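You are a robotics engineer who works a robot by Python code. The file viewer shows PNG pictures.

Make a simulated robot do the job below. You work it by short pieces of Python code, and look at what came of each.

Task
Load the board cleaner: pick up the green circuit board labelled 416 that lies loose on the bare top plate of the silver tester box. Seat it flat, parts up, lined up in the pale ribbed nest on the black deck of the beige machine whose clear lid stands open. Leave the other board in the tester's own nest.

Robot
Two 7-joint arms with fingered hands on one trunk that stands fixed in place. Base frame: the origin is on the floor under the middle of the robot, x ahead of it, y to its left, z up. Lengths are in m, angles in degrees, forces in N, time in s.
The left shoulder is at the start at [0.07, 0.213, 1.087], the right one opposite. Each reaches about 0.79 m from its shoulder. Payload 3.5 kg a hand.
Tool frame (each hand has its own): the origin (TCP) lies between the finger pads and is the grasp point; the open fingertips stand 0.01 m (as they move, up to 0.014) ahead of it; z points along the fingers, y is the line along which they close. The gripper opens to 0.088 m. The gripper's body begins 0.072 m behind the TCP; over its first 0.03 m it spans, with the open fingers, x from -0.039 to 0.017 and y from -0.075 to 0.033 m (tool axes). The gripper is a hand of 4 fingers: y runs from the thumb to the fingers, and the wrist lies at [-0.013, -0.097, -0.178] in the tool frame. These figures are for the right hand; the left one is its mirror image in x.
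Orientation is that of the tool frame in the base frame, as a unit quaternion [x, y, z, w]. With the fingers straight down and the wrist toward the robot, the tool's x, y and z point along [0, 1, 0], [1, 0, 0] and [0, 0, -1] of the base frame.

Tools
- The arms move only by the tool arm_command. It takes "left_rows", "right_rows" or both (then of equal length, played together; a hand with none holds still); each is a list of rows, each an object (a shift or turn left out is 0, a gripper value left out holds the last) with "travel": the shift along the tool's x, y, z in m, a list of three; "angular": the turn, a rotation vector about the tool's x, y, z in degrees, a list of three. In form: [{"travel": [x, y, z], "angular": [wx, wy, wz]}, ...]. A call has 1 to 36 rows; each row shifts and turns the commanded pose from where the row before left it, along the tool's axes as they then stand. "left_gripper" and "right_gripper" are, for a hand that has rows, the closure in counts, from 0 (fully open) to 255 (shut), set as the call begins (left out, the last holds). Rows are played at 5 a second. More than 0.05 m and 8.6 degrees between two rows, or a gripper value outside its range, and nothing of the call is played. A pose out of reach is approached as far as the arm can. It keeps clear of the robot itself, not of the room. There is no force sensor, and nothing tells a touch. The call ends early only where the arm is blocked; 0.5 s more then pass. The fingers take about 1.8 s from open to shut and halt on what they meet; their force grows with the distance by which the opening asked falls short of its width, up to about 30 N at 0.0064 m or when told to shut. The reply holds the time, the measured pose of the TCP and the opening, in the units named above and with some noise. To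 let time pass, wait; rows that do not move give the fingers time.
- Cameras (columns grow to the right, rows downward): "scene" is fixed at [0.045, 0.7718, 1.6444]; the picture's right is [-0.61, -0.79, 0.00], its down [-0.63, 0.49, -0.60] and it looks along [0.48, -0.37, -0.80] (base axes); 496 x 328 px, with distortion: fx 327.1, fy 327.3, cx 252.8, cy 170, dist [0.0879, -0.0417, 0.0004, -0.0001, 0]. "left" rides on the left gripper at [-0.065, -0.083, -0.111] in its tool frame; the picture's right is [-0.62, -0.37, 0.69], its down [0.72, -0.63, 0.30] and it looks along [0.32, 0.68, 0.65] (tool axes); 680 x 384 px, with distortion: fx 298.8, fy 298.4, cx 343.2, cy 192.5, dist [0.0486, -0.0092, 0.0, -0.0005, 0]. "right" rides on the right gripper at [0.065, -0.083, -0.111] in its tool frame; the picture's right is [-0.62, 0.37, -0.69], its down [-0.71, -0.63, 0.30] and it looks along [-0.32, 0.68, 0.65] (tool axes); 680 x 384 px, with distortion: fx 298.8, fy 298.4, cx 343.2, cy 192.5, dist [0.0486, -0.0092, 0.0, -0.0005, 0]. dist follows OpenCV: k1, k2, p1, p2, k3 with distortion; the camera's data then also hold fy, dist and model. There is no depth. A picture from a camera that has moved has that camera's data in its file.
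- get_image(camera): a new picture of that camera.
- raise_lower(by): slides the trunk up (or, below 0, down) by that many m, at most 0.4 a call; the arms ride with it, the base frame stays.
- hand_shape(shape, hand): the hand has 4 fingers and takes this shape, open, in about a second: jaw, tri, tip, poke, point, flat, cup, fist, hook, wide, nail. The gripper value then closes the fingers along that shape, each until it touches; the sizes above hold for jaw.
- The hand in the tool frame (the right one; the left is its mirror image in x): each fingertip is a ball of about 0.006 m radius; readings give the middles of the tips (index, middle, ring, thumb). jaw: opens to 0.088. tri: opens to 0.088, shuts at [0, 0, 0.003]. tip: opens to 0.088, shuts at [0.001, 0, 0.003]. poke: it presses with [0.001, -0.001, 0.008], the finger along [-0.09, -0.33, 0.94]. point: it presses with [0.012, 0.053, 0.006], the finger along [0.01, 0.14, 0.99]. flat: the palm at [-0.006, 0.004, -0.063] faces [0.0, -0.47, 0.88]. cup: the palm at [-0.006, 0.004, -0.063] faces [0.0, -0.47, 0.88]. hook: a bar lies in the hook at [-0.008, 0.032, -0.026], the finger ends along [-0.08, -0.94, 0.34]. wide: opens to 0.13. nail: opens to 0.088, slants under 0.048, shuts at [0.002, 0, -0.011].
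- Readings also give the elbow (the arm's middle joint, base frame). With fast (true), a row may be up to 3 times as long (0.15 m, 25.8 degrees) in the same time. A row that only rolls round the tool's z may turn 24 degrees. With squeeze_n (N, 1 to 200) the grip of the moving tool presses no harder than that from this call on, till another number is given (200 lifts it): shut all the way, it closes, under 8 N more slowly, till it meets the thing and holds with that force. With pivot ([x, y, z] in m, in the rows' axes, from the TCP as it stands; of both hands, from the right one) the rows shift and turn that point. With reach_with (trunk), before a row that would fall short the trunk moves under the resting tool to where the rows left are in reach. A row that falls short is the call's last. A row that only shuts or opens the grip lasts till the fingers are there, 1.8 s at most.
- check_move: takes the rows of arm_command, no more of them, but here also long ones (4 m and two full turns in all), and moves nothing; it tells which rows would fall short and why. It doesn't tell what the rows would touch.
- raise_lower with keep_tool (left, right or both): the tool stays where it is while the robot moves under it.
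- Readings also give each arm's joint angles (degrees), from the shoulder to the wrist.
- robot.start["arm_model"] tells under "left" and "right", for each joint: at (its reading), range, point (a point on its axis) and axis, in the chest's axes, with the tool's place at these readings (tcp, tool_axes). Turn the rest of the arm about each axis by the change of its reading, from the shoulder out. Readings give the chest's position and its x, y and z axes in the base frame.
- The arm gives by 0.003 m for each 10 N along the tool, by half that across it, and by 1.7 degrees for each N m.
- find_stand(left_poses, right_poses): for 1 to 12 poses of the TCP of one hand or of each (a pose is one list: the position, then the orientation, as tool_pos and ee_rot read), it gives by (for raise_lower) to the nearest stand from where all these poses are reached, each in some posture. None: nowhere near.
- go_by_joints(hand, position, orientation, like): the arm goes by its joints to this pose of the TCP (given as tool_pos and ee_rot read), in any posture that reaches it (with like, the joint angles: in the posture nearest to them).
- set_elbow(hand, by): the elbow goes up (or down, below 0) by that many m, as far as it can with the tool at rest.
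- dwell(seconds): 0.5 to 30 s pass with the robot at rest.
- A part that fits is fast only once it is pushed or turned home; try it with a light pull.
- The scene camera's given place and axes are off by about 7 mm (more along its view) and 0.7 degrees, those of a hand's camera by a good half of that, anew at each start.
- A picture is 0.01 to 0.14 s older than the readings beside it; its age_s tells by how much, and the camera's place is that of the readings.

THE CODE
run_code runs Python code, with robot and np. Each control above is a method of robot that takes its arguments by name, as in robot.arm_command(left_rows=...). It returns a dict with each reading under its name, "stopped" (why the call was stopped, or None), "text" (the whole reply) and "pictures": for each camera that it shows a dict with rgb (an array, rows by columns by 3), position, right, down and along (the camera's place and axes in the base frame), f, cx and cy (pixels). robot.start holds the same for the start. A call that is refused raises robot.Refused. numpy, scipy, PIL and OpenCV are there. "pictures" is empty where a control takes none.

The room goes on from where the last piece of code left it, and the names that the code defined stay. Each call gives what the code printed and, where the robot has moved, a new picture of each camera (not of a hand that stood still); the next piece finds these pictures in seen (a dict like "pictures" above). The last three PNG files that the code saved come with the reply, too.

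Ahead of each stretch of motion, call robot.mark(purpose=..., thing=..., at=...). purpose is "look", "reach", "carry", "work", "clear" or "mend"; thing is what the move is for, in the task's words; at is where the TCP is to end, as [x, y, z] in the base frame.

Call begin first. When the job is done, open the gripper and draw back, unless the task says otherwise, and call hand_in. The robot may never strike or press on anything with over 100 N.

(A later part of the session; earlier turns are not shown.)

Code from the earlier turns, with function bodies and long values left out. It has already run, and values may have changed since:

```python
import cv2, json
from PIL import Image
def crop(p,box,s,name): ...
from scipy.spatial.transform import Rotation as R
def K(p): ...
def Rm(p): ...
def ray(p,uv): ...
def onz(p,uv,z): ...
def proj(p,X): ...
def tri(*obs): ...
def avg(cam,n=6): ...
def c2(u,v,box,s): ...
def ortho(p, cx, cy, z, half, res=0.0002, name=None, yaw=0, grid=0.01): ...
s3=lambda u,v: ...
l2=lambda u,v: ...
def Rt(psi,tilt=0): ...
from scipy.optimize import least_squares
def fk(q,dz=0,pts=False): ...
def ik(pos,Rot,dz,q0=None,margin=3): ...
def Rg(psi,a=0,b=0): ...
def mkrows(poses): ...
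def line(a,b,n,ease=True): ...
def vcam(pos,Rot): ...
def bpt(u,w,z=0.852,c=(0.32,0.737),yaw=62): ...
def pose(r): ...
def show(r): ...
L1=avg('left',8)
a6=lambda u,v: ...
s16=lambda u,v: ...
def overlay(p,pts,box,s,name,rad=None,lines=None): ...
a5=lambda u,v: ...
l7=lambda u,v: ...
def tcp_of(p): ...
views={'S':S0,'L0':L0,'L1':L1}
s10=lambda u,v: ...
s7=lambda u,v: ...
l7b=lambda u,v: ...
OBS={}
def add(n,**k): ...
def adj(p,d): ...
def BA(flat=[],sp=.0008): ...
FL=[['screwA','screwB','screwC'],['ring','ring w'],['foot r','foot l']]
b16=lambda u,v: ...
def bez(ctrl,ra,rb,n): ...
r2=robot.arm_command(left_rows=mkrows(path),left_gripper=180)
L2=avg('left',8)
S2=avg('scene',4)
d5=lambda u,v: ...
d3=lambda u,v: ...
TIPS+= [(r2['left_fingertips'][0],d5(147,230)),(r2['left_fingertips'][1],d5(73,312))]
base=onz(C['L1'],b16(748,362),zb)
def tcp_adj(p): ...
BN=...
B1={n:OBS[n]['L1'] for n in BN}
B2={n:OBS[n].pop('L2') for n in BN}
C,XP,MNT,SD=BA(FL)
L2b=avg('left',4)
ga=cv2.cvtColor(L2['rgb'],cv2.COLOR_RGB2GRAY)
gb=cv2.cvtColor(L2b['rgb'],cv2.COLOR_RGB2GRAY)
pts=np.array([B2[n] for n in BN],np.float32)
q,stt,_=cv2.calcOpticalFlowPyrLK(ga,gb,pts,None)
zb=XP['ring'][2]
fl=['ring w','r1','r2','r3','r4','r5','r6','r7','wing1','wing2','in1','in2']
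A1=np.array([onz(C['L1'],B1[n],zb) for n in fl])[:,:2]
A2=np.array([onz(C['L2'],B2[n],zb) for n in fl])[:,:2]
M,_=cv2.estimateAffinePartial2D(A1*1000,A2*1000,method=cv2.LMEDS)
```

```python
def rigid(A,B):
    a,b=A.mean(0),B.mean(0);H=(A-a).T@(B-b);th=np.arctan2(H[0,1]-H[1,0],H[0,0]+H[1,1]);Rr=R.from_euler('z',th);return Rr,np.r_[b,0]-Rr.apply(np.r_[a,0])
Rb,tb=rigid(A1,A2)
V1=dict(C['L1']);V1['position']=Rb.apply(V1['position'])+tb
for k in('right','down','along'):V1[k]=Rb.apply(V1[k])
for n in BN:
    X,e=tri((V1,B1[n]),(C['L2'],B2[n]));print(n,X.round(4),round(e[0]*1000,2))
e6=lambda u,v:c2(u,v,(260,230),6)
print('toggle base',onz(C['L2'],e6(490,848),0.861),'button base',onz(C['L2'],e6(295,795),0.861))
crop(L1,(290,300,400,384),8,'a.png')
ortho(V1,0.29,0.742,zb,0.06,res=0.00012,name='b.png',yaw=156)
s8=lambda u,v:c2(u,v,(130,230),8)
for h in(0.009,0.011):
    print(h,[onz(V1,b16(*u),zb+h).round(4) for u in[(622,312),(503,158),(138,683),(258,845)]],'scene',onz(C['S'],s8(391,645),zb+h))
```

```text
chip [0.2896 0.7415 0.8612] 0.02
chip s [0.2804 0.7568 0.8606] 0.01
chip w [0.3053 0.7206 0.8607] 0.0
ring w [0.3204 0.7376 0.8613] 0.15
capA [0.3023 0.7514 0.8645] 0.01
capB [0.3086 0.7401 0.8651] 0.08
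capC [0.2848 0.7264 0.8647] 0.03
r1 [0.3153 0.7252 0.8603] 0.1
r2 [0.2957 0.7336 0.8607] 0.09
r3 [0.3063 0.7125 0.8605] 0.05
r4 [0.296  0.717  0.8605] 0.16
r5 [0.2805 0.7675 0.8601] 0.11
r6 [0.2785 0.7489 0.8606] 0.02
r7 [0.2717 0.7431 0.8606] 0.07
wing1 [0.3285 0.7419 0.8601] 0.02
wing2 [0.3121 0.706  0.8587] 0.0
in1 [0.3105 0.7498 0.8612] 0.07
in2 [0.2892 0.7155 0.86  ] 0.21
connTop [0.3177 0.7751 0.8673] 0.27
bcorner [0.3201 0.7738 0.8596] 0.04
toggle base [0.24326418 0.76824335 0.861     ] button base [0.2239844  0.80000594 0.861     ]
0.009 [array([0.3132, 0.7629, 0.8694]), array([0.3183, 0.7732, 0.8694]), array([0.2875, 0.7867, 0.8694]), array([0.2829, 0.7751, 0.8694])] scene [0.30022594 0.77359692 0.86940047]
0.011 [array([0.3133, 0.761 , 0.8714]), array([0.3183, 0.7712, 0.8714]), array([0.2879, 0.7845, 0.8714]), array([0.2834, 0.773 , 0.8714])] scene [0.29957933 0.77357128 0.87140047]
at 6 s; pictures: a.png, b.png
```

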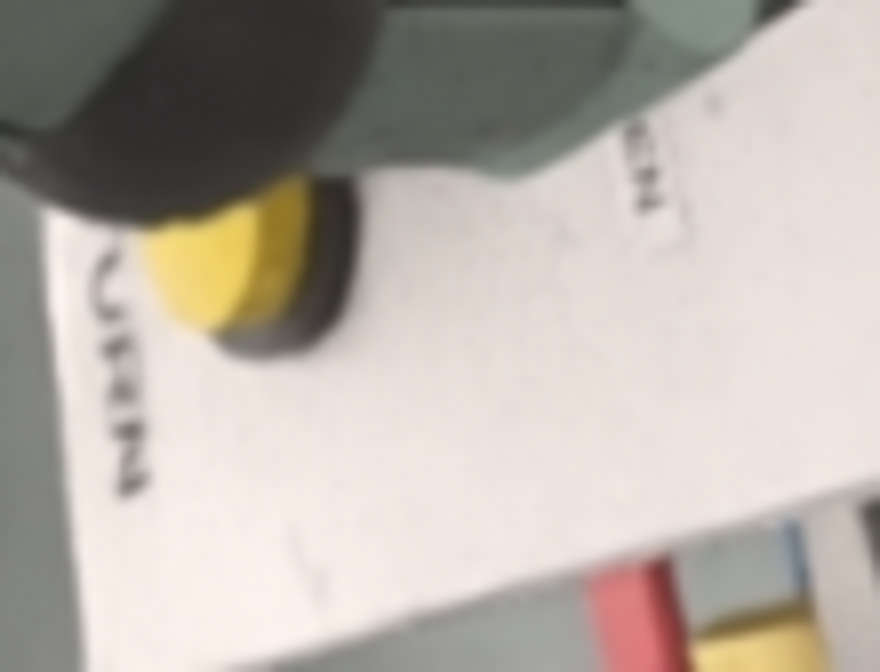

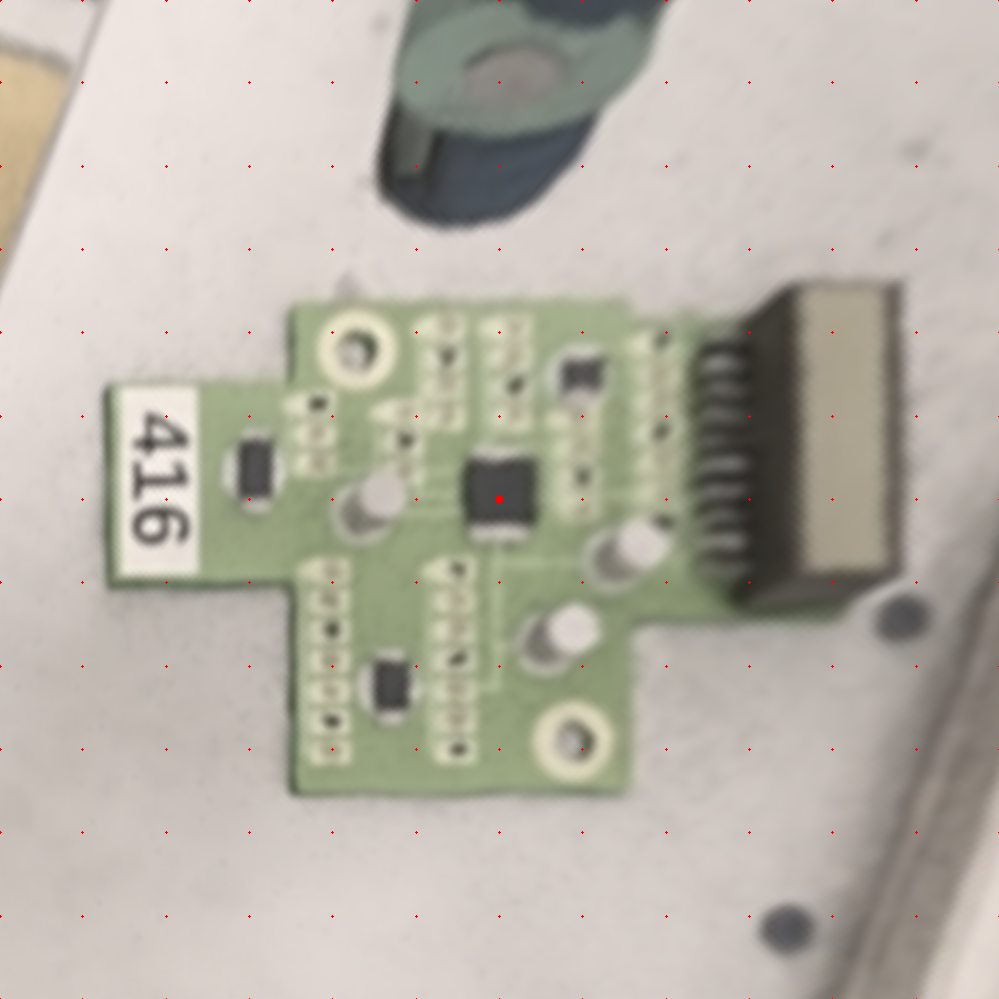

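```python
ud=np.array([np.cos(np.radians(66)),np.sin(np.radians(66)),0]);wd=np.array([-ud[1],ud[0],0])
O2=np.array([0.29,0.742,zb])
G=O2+0.035*ud+(0.0044+0.0017)*wd+[0,0,0.009]
pf,Rf=tcp_adj(C['L2']); pr,Rr2=pose(r2)
off=pr-pf; print(G,off)
T3=(G+off+[0,0,0.005],Rg(66,0,8))
path=bez([pr,[T3[0][0],T3[0][1],0.895],T3[0]],Rr2,T3[1],6)
robot.mark(purpose='reach',thing='green circuit board labelled 416',at=[float(v) for v in G+off])
r3=robot.arm_command(left_rows=mkrows(path),left_gripper=192); show(r3); print(T3[0])
L3=avg('left',8); S3=avg('scene',4); print(tcp_of(L3)[0])
crop(L3,(310,170,540,384),5,'a.png'); crop(L3,(330,0,680,200),3,'b.png');crop(S3,(150,258,230,328),12,'c.png')
```

```text
[0.29866316 0.77645518 0.86940047] [-0.00128158  0.00228103 -0.00053046]
t 7.3 stopped None pos [0.2977 0.7777 0.8737] psi 66.25 z [-0.127  0.063 -0.99 ] w 0.023 
 tips [[-0.0051, 0.0172, 0.0029], [0.0088, 0.0161, 0.0024], [0.0235, 0.0172, 0.0006], [0.0001, -0.0176, 0.0015]] 
 q [130.0, 40.7, -66.5, 75.6, -20.7, -7.6, 16.7] elbow [0.2316, 0.4275, 1.2094] chest [0.0107, 0.012, 1.0894] right [0.562, 0.0514, 1.1092]
[0.29738158 0.77873622 0.87387   ]
[0.29854194 0.77622505 0.87331214]
at 7 s; pictures: scene, left, a.png, b.png, c.png
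```

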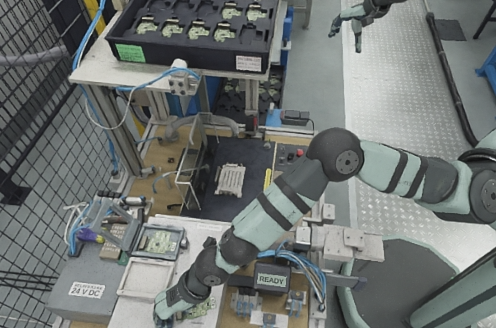

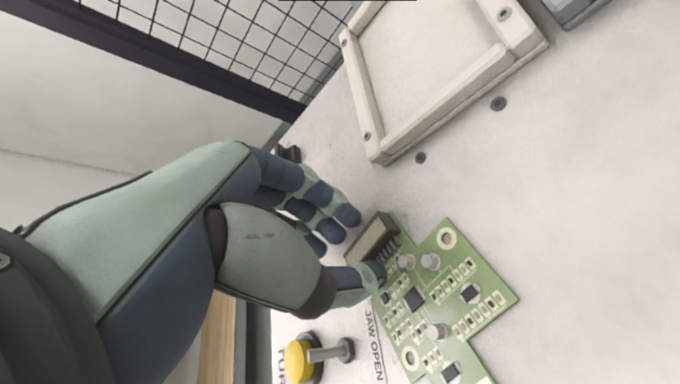

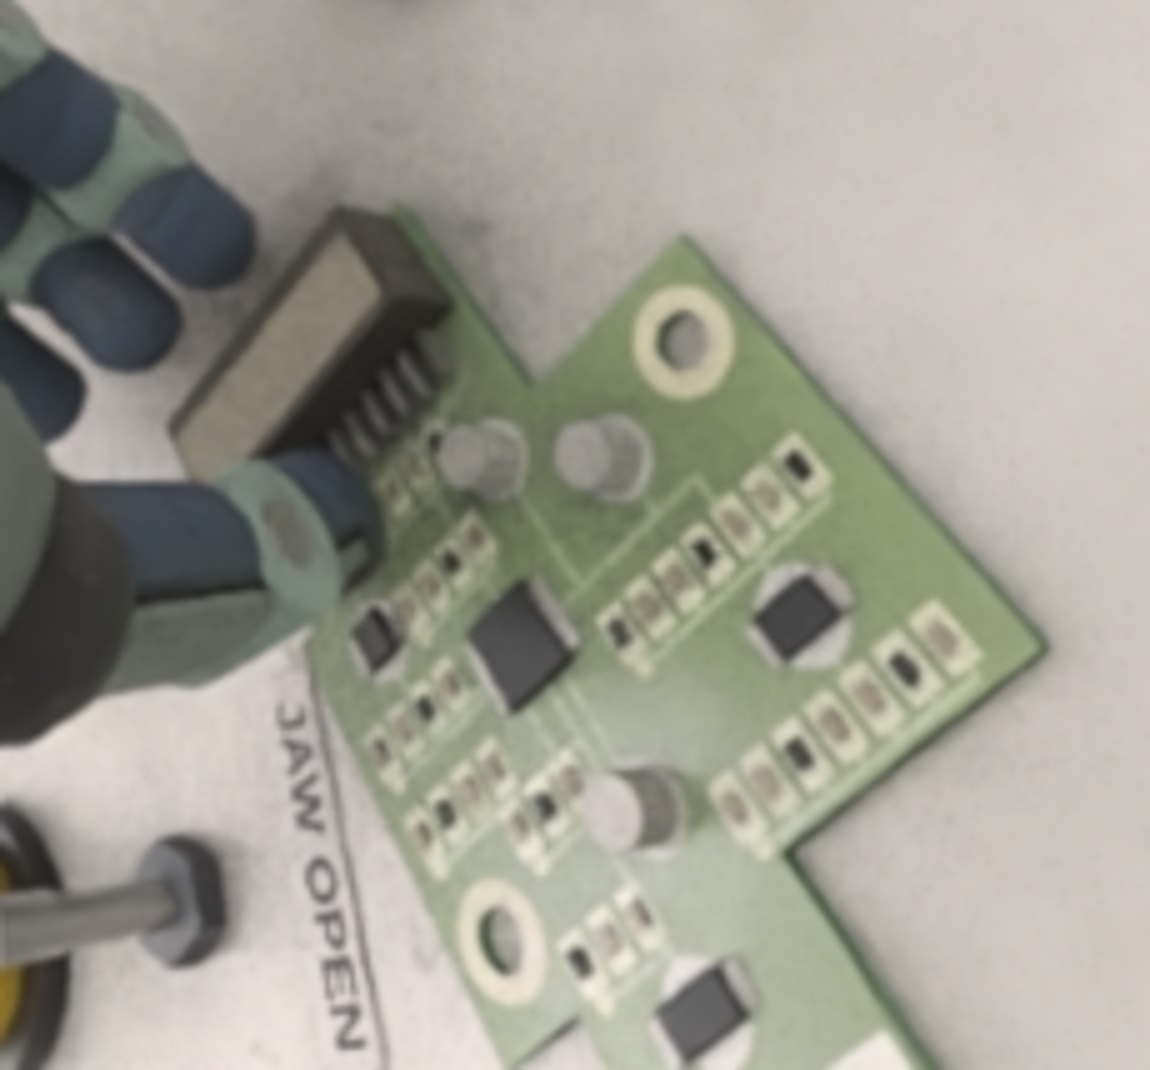

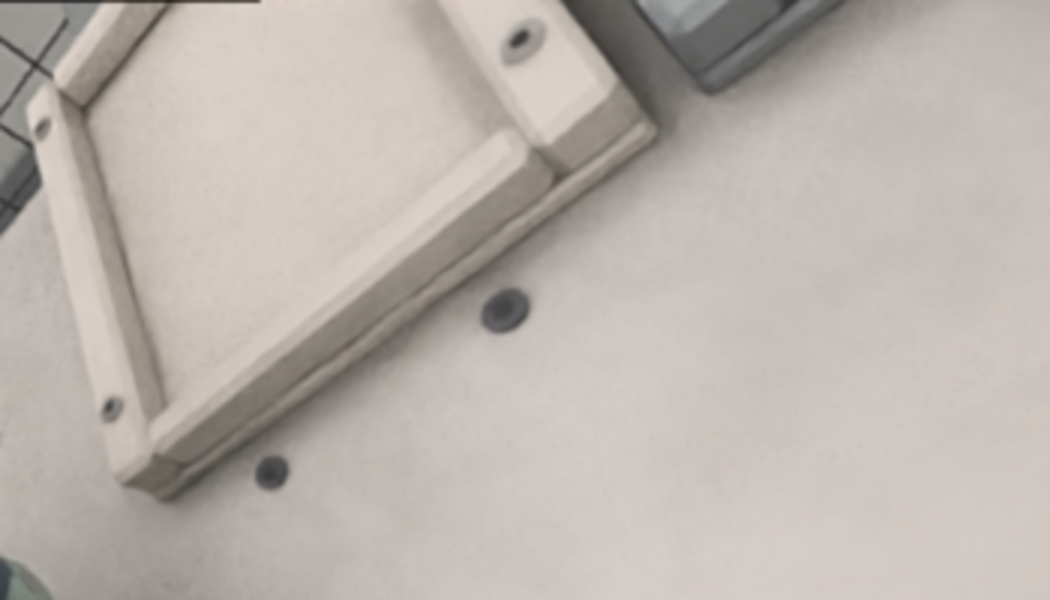

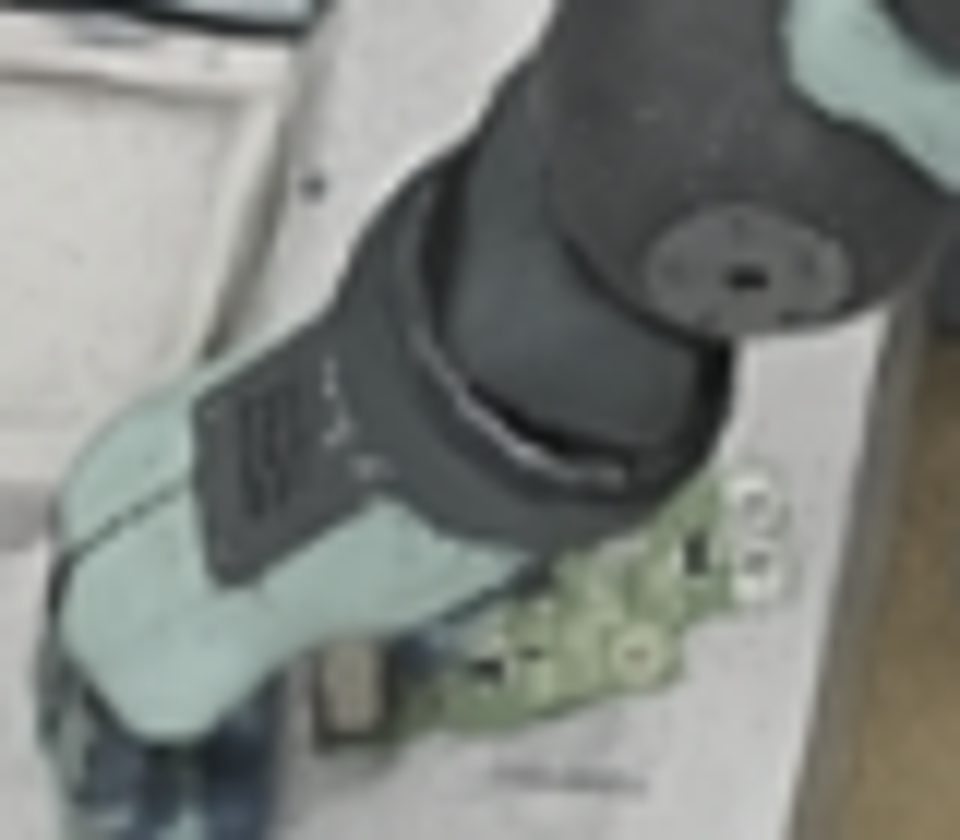

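```python
views['L3']=L3
f5=lambda u,v:c2(u,v,(310,170),5)
for n,a in [('screwA',(271,473)),('screwB',(505,310)),('hole2',(519,39)),('fhole',(112,408))]: add(n,L3=d3(*a))
B3={n:f5(*a) for n,a in [('chip',(520,645)),('chip s',(376,639)),('chip w',(798,616)),('ring w',(683,341)),('capA',(465,456)),('capB',(580,454)),('capC',(608,812)),('r1',(797,465)),('r2',(619,633)),('r3',(904,667)),('r4',(798,752)),('r6',(426,709)),('r7',(445,814)),('wing1',(684,233)),('wing2',(1047,645)),('in1',(535,385)),('in2',(787,850)),('connTop',(341,207)),('bcorner',(400,203))]}
for n in B3: add('b_'+n,L2=B2[n],L3=B3[n])
add('toggle',L2=e6(490,848),L3=f5(183,900))
add('b_ring',L3=f5(500,942),S=s8(585,660)); add('b_chip',S=s8(515,607)); add('b_chip w',S=s8(551,511)); add('b_chip s',S=s8(486,668))
add('b_ring',L2=d5(358,1050))
TIPS+= [(r3['left_fingertips'][0],f5(204,238)),(r3['left_fingertips'][1],f5(128,319))]
FL=[['screwA','screwB','screwC'],['ring','ring w','b_ring','b_ring w','b_wing1','b_wing2','b_in1','b_in2','b_bcorner']]
C,XP,MNT,SD=BA(FL)
for n in XP:
    if n[:2]=='b_' or 'screw' in n or 'foot' in n: print(n,XP[n].round(4),(SD[n]*1000).round(1))
pf,Rf=tcp_adj(C['L3']); print('tcp',pf)
zb=XP['b_ring w'][2]
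loc=lambda X:np.array([(X-O2)@ud,(X-O2)@wd,X[2]-zb]).round(4)
for t in pf+Rf.apply(r3['left_fingertips']): print('tip',loc(t))
print('base corner',loc(onz(C['L3'],f5(452,303),zb)))
for h in(0.007,0.008,0.009,0.01):
    print(h,[loc(onz(C['L3'],f5(*u),zb+h)) for u in[(390,297),(341,207),(168,433)]])
ortho(C['L3'],0.29,0.742,zb,0.06,res=0.00012,name='b.png',yaw=156)
overlay(C['L3'],pf+Rf.apply(r3['left_fingertips']),(300,190,420,310),8,'a.png',rad=0.006)
```

```text
cost 28.661948927533828 scene [ 1.8 -2.8 15.1  2.2 -2.2  4.7] mount [ 0.4  0.3 -1.5  4.1  0.4  2. ] +- [0.7 0.7 1.  3.2 3.3 2.9]
[[-0.2  0.4  0.3  2.   0.9  0.9]
 [-0.1 -0.3  0.2  0.1  0.1 -0.2]
 [ 0.4 -0.4 -0.4 -0.8 -0.7  0.2]
 [-0.1  0.3 -0.1  0.2  0.1 -0.1]]
screwA [0.3508 0.7674 0.8602] [0.7 1.2 1.3]
screwB [0.379  0.7391 0.8602] [0.7 1.  1.3]
screwC [0.415  0.7031 0.8602] [0.8 0.9 1.3]
foot r [0.5124 0.4605 0.7686] [2.7 1.2 3.9]
foot l [0.5643 0.5106 0.7706] [2.8 1.3 3.6]
cyl screw [0.6768 0.5247 1.1283] [2.5 1.3 1.5]
cyl screw2 [0.6543 0.5158 1.1059] [2.3 1.3 1.5]
b_chip [0.29   0.7415 0.8613] [0.8 1.1 1.5]
b_chip s [0.2815 0.7559 0.8618] [0.8 1.1 1.4]
b_chip w [0.3057 0.7204 0.8612] [0.7 1.  1.6]
b_ring w [0.3206 0.7378 0.8607] [0.7 1.  1.3]
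b_capA [0.303  0.7509 0.8653] [1.1 2.  2.5]
b_capB [0.3085 0.7407 0.8642] [1.  1.7 2.4]
b_capC [0.284  0.7276 0.8628] [1.7 1.8 3.1]
b_r1 [0.3158 0.725  0.8606] [0.8 1.3 2.2]
b_r2 [0.2963 0.7332 0.8615] [1.2 1.7 2.7]
b_r3 [0.3063 0.7128 0.8599] [0.9 1.2 2.3]
b_r4 [0.2969 0.7166 0.8613] [1.2 1.4 2.6]
b_r6 [0.279  0.7487 0.8608] [2.  2.5 3.4]
b_r7 [0.2738 0.7413 0.8631] [2.3 2.5 3.6]
b_wing1 [0.329  0.7414 0.8607] [0.6 1.  1.3]
b_wing2 [0.313  0.7051 0.8607] [0.7 0.9 1.3]
b_in1 [0.3108 0.7501 0.8607] [0.7 1.1 1.3]
b_in2 [0.2899 0.7152 0.8607] [0.8 0.9 1.3]
b_connTop [0.3189 0.773  0.8694] [0.9 2.2 2.3]
b_bcorner [0.3207 0.7733 0.8607] [0.7 1.2 1.3]
b_ring [0.2672 0.7336 0.8607] [0.8 1.  1.3]
tcp [0.29822496 0.77616238 0.87337608]
tip [0.0518 0.0018 0.0092]
tip [0.0506 0.0155 0.0117]
tip [0.0516 0.0298 0.0156]
tip [0.017  0.0066 0.0111]
base corner [ 0.0285 -0.0135  0.    ]
0.007 [array([ 0.0294, -0.0121,  0.007 ]), array([ 0.0413, -0.013 ,  0.007 ]), array([0.0407, 0.0214, 0.007 ])]
0.008 [array([ 0.0287, -0.0127,  0.008 ]), array([ 0.0404, -0.0135,  0.008 ]), array([0.0399, 0.0205, 0.008 ])]
0.009 [array([ 0.0279, -0.0133,  0.009 ]), array([ 0.0395, -0.0141,  0.009 ]), array([0.039 , 0.0196, 0.009 ])]
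0.01 [array([ 0.0272, -0.0139,  0.01  ]), array([ 0.0387, -0.0147,  0.01  ]), array([0.0381, 0.0187, 0.01  ])]
at 7 s; pictures: b.png, a.png
```

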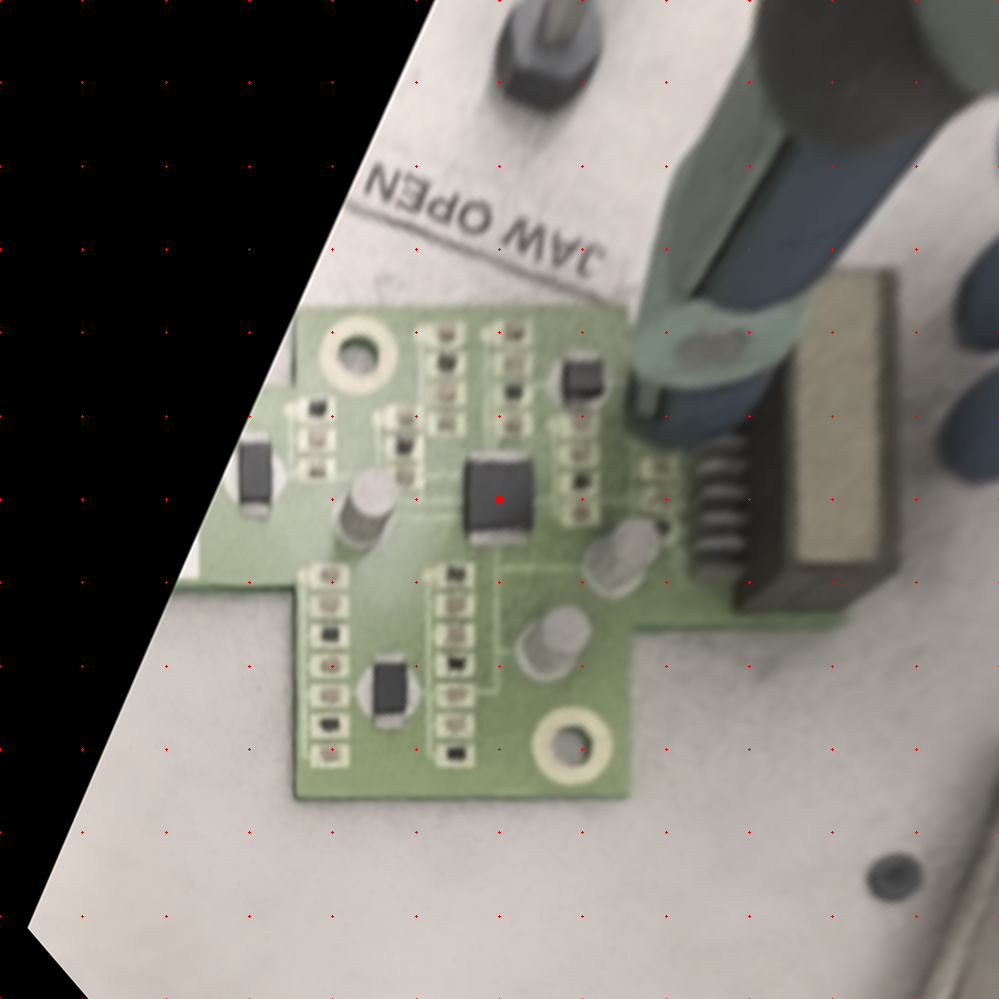

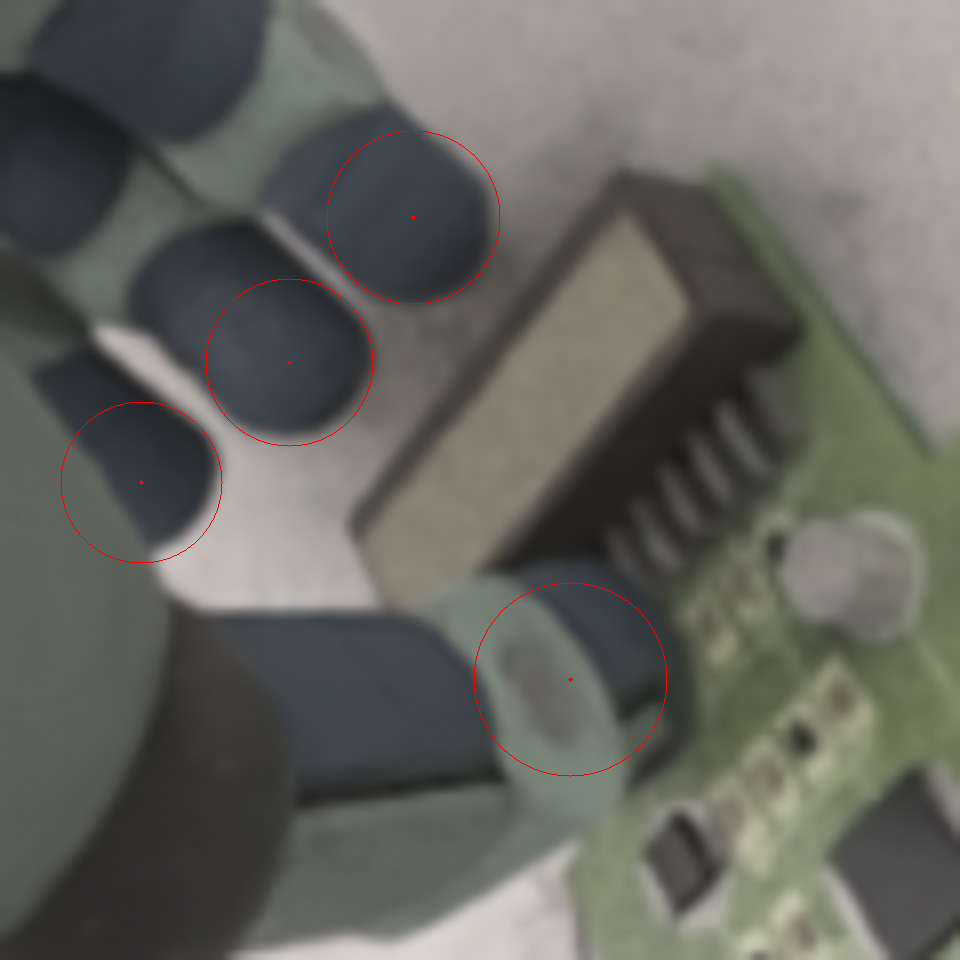

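```python
pr,Rr3=pose(r3)
robot.mark(purpose='reach',thing='green circuit board labelled 416',at=[float(v) for v in pr+[0,0,-0.0045]])
r4=robot.arm_command(left_rows=mkrows(line((pr,Rr3),(pr+[0,0,-0.0045],Rr3),2,False))); show(r4)
r5=robot.arm_command(left_rows=[{'travel':[0,0,0]}],left_gripper=255,squeeze_n=12); show(r5); print(r5['text'])
L4=avg('left',6); print(tcp_of(L4)[0])
crop(L4,(310,170,540,384),5,'a.png')
L4a=adj(L4,MNT); p4,R4=tcp_of(L4)
overlay(L4a,p4+R4.apply(r5['left_fingertips']),(300,190,420,310),8,'b.png',rad=0.006)
```

```text
t 8.0 stopped None pos [0.2974 0.7794 0.8714] psi 66.25 z [-0.127  0.063 -0.99 ] w 0.0237 
 tips [[-0.0051, 0.0172, 0.0029], [0.0088, 0.0161, 0.0024], [0.0235, 0.0172, 0.0006], [-0.0006, -0.0182, 0.0024]] 
 q [129.6, 41.1, -66.1, 75.1, -20.5, -7.7, 16.8] elbow [0.2365, 0.4268, 1.2091] chest [0.0102, 0.0094, 1.0914] right [0.5611, 0.0505, 1.1101]
t 9.1 stopped None pos [0.2984 0.7785 0.8722] psi 66.25 z [-0.127  0.063 -0.99 ] w 0.0089 
 tips [[-0.0046, 0.01, 0.0043], [0.0094, 0.0098, 0.004], [0.0235, 0.0052, -0.0007], [0.0001, -0.0115, 0.0021]] 
 q [129.6, 41.1, -66.1, 74.9, -20.5, -7.8, 16.8] elbow [0.2347, 0.4269, 1.2096] chest [0.0102, 0.0095, 1.0913] right [0.5611, 0.051, 1.1097]
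clock: 9.1
left_tool_pos: [0.2984, 0.7785, 0.8722]
left_ee_rot: [0.205, 0.976, 0.018, -0.069]
left_width: 0.0089
left_shape: jaw
left_fingertips: [[-0.0046, 0.01, 0.0043], [0.0094, 0.0098, 0.004], [0.0235, 0.0052, -0.0007], [0.0001, -0.0115, 0.0021]]
left_joint angles: [129.6, 41.1, -66.1, 74.9, -20.5, -7.8, 16.8]
left_elbow: [0.2347, 0.4269, 1.2096]
right_tool_pos: [0.5611, 0.051, 1.1097]
right_ee_rot: [0.704, 0.71, 0.001, 0.003]
right_width: 0.0877
right_shape: jaw
right_fingertips: [[0.0052, 0.049, 0.0027], [-0.0091, 0.0498, 0.0035], [-0.0235, 0.0498, 0.0005], [-0.0001, -0.0505, 0.0003]]
right_joint angles: [142.5, -7.7, 60.5, 66.8, 65.4, -25.6, -13.7]
right_elbow: [0.258, -0.1481, 1.3054]
left joints allow a turn about the tool's z of: [50.0, -80.0]
trunk travel left (down, up): [-0.65, 0.19]
chest position: [0.0102, 0.0095, 1.0913]
chest axes: [[1.0, -0.0001, -0.0099], [0.0, 1.0, -0.0092], [0.0099, 0.0092, 0.9999]]
[0.29953296 0.77786505 0.8720627 ]
at 9 s; pictures: scene, left, a.png, b.png
```

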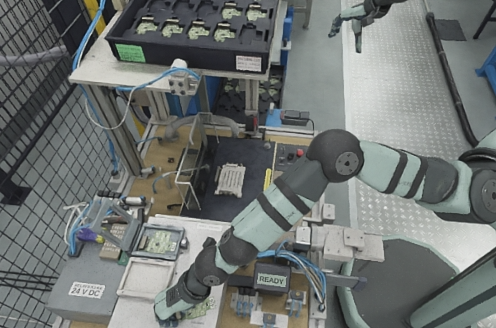

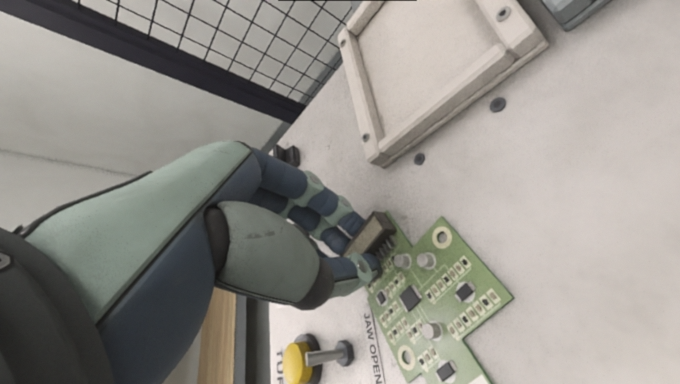

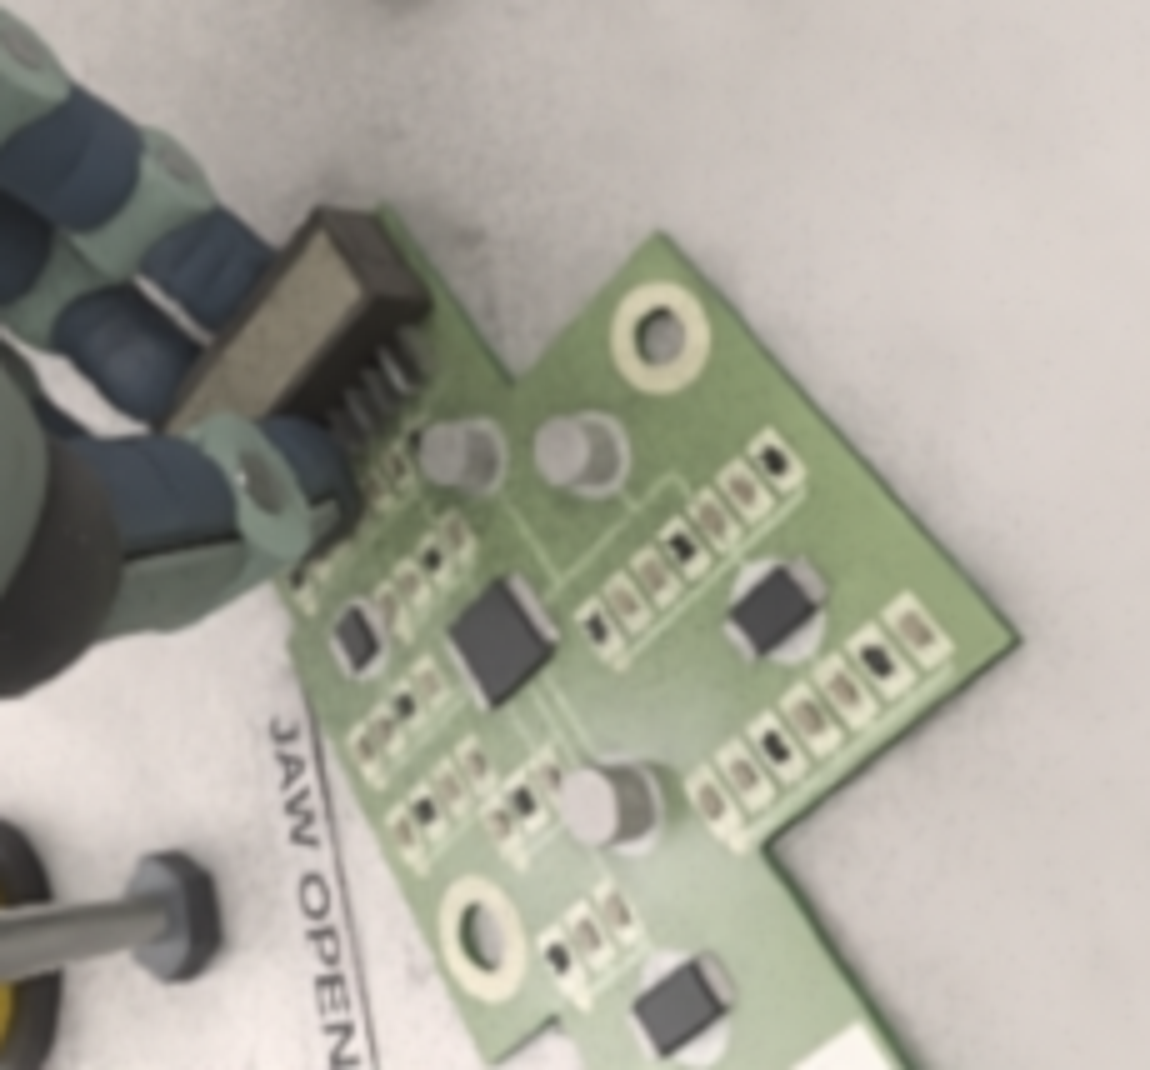

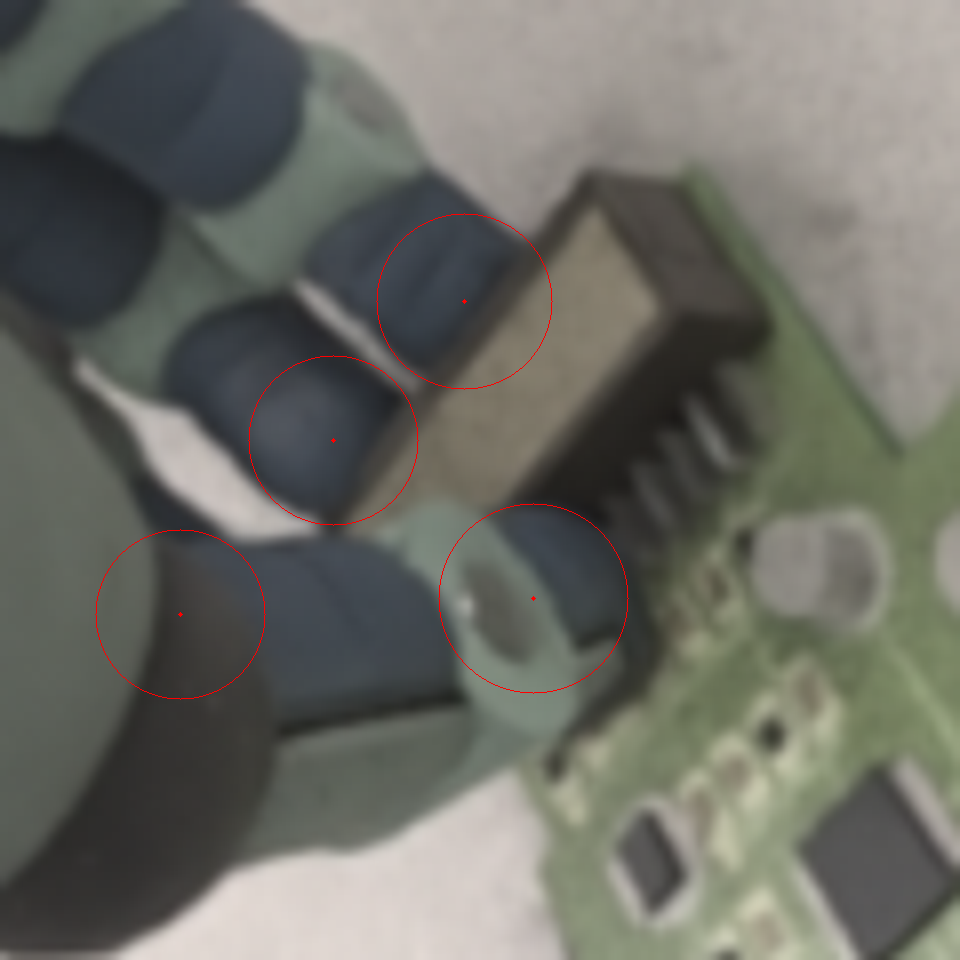

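```python
BM={}
hz={'chip':0.001,'chip s':0.001,'chip w':0.001,'capA':0.0045,'capB':0.0045,'capC':0.0045,'connTop':0.0085}
B3['ring']=f5(500,942);B3['chip t']=f5(703,1013)
hz['chip t']=0.001
for n in B3:
    X=onz(C['L3'],B3[n],zb+hz.get(n,0)); BM[n]=np.array([(X-O2)@ud,(X-O2)@wd,X[2]-zb])
print({n:BM[n].round(4).tolist() for n in BM})
Rbd=R.from_matrix(np.array([ud,wd,[0,0,1]]).T); Obd=np.array([O2[0],O2[1],zb])
def board_pose(p,O,Rr,iters=3):
    # dense alignment of the board's top face: reference is the L3 view
    res=0.0003; us=np.arange(-0.040,0.024,res); ws=np.arange(-0.038,0.027,res)
    U,W=np.meshgrid(us,ws); 
    m=((U>-0.0262)&(U<0.0170)&(W>-0.037)&(W<0.0245))|((U>-0.037)&(U<0)&(W>-0.012)&(W<0.012))
    m&=~((U>0.012)&(W>0.0)); m&=~((U<-0.018)&(W>0.02))
    for cu,cw in[(-0.0155,0),(0.015,-0.007),(0.007,-0.0165)]: m&=np.hypot(U-cu,W-cw)>0.007
    Pm=np.c_[U[m],W[m],np.zeros(m.sum())]
    def samp(cam,img,X):
        uv=proj(cam,X).astype(np.float32); 
        from scipy.ndimage import map_coordinates
        return map_coordinates(img,[uv[:,1],uv[:,0]],order=1,mode='nearest')
    def prep(rgb,s):
        g=rgb[...,0].astype(np.float32); return cv2.GaussianBlur(g,(0,0),s)-cv2.GaussianBlur(g,(0,0),s*5)
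    Pm=Pm[::3]; x=np.zeros(6)
    for s in(3,1.5,0.8):
        ref=samp(C['L3'],prep(L3['rgb'],s),Obd+Rbd.apply(Pm)); ref/=ref.std(); I=prep(p['rgb'],s)
        def f(x):
            v=samp(p,I,O+x[:3]*1e-3+(Rr*R.from_rotvec(x[3:]*0.02)).apply(Pm)); return v/v.std()-ref
        sol=least_squares(f,x+1e-3,diff_step=None,x_scale=1,loss='soft_l1',jac=lambda x:np.array([(f(x+0.05*e)-f(x-0.05*e))/0.1 for e in np.eye(6)]).T,max_nfev=30); x=sol.x
    return O+x[:3]*1e-3,Rr*R.from_rotvec(x[3:]*0.02),float(np.sqrt(np.mean(sol.fun**2)))
Ob,Rb4,e=board_pose(L4a,Obd,Rbd); print(Ob,Rb4.as_euler('ZYX',degrees=True),e)
BT=(R4.inv().apply(Ob-p4),R4.inv()*Rb4); print('board in tool',BT[0],BT[1].as_euler('ZYX',degrees=True))
pr,Rr5=pose(r5)
robot.mark(purpose='carry',thing='green circuit board labelled 416',at=[float(v) for v in pr+[0,0,0.038]])
r6=robot.arm_command(left_rows=mkrows([(pr+[0,0,z],Rr5) for z in(0,0.004,0.010,0.019,0.031,0.041)])); show(r6)
L5=avg('left',6); L5a=adj(L5,MNT); p5,R5=tcp_of(L5)
Ob,Rb5,e=board_pose(L5a,p5+R5.apply(BT[0]),R5*BT[1]); print(Ob,Rb5.as_euler('ZYX',degrees=True),e)
BT5=(R5.inv().apply(Ob-p5),R5.inv()*Rb5); print('board in tool',BT5[0],BT5[1].as_euler('ZYX',degrees=True))
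crop(L5,(310,170,540,384),5,'a.png')
```

```text
{'chip': [-0.0007, -0.0005, 0.001], 'chip s': [0.0094, 0.0135, 0.001], 'chip w': [-0.0135, -0.0233, 0.001], 'ring w': [0.0086, -0.0297, 0.0], 'capA': [0.0135, -0.0082, 0.0045], 'capB': [0.0058, -0.0179, 0.0045], 'capC': [-0.0163, -0.0019, 0.0045], 'r1': [-0.0051, -0.0305, 0.0], 'r2': [-0.0052, -0.009, 0.0], 'r3': [-0.0202, -0.0271, 0.0], 'r4': [-0.0202, -0.0162, 0.0], 'r6': [0.0016, 0.0128, 0.0], 'r7': [-0.0063, 0.0164, 0.0], 'wing1': [0.0154, -0.0359, 0.0], 'wing2': [-0.0244, -0.036, 0.0], 'in1': [0.0159, -0.0158, 0.0], 'in2': [-0.0246, -0.0108, 0.0], 'connTop': [0.04, -0.0138, 0.0085], 'bcorner': [0.0413, -0.0151, 0.0], 'ring': [-0.017, 0.0174, 0.0], 'chip t': [-0.0295, 0.0023, 0.001]}
[0.29097053 0.74479613 0.86078295] [ 6.62292395e+01  4.91296845e-02 -1.77423740e-01] 0.3373892605304718
board in tool [-0.00698939 -0.03378659  0.01018414] [ 90.06487177  -0.40850188 171.74612548]
t 10.5 stopped None pos [0.2979 0.779  0.9123] psi 66.25 z [-0.127  0.063 -0.99 ] w 0.0084 
 tips [[-0.0033, 0.0099, 0.0024], [0.0102, 0.0101, 0.0034], [0.0235, 0.004, 0.0], [0.0003, -0.0117, 0.0024]] 
 q [134.6, 38.4, -70.3, 75.3, -22.1, -11.8, 16.1] elbow [0.2289, 0.4144, 1.2263] chest [0.0102, 0.0101, 1.0893] right [0.5617, 0.0521, 1.1099]
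[0.29132449 0.74492132 0.90032129] [69.51757821  0.74005538  1.79324241] 0.5217108130455017
board in tool [-0.00865603 -0.03281957  0.00972982] [ 86.89017351  -1.55394411 173.56933013]
at 11 s; pictures: scene, left, a.png
```

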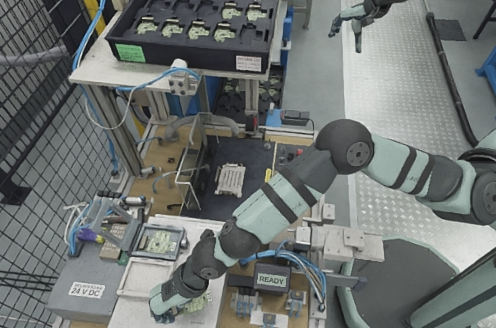

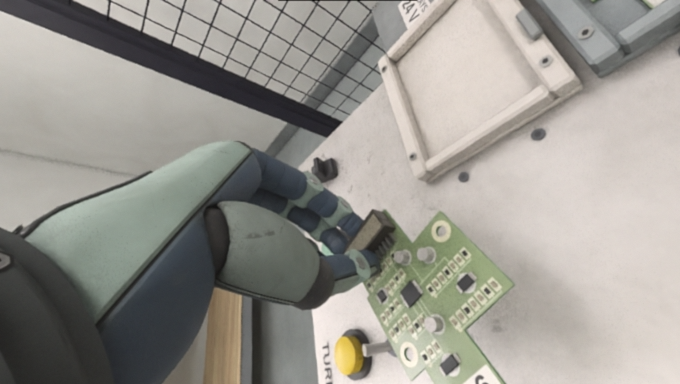

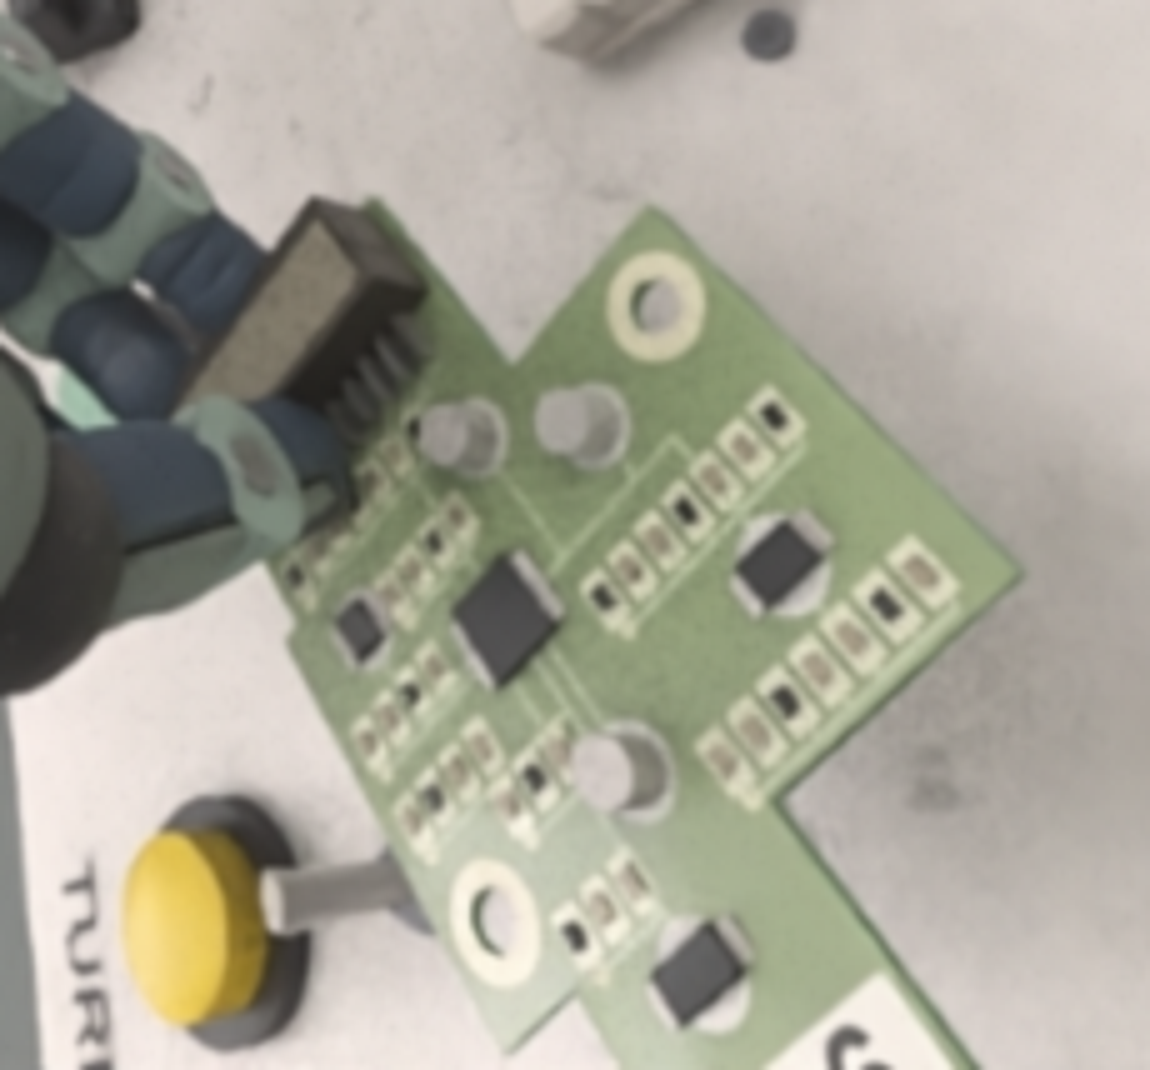

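```python
ortho(C['L0'],0.574,0.442,0.767,0.08,res=0.00016,name='a.png',yaw=45)
fd=np.array([1,1,0])/2**.5; rd_=np.array([1,-1,0])/2**.5
N0=np.array([0.5815,0.4415,0.767])
BC=np.array([-0.0029,-0.0062,0])   # centre of the board's outline in board axes
def tool_for(N,yaw,BT,pitch=0):
    Rbt=R.from_euler('ZY',[yaw,pitch],degrees=True); O=N-Rbt.apply(BC); Rt_=Rbt*BT[1].inv(); return O-Rt_.apply(BT[0]),Rt_
F=tool_for(N0+[0,0,0.0016],-45,BT5); print(F[0],F[1].as_matrix().round(3))
nest=np.array([N0+a*fd+b*rd_ for a,b in[(0.04,-0.054),(0.04,0.054),(-0.04,0.054),(-0.04,-0.054)]])
OUT=np.array([[-0.047,0.0135],[-0.0248,0.0135],[-0.0248,0.0232],[0.0155,0.0232],[0.0155,0.0212],[0.0413,0.0212],[0.0413,-0.0152],[0.0157,-0.0155],[0.0155,-0.036],[-0.0245,-0.036],[-0.0246,-0.0108],[-0.047,-0.0108]]);OUT=np.c_[OUT,np.zeros(len(OUT))]
ims=[]
for f_,r_,z,dpsi in[(0.0,-0.07,0.88,10),(0.005,-0.04,0.86,5),(0.01,-0.02,0.84,0),(0.01,0.02,0.81,0)]:
    pos=N0+f_*fd+r_*rd_;pos[2]=z;Rr=R.from_euler('z',dpsi,degrees=True)*F[1]
    im=L5['rgb'].copy();cv2.polylines(im,[proj(vcam(pos,Rr),nest).round().astype(np.int32)],True,(255,0,0),1);ims.append(im)
Image.fromarray(np.vstack([np.hstack(ims[:2]),np.hstack(ims[2:])])).save('b.png')
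```

```text
[0.6152248  0.42450439 0.77992944] [[ 0.74   0.666  0.098]
 [ 0.663 -0.746  0.06 ]
 [ 0.113  0.021 -0.993]]
at 11 s; pictures: a.png, b.png
```

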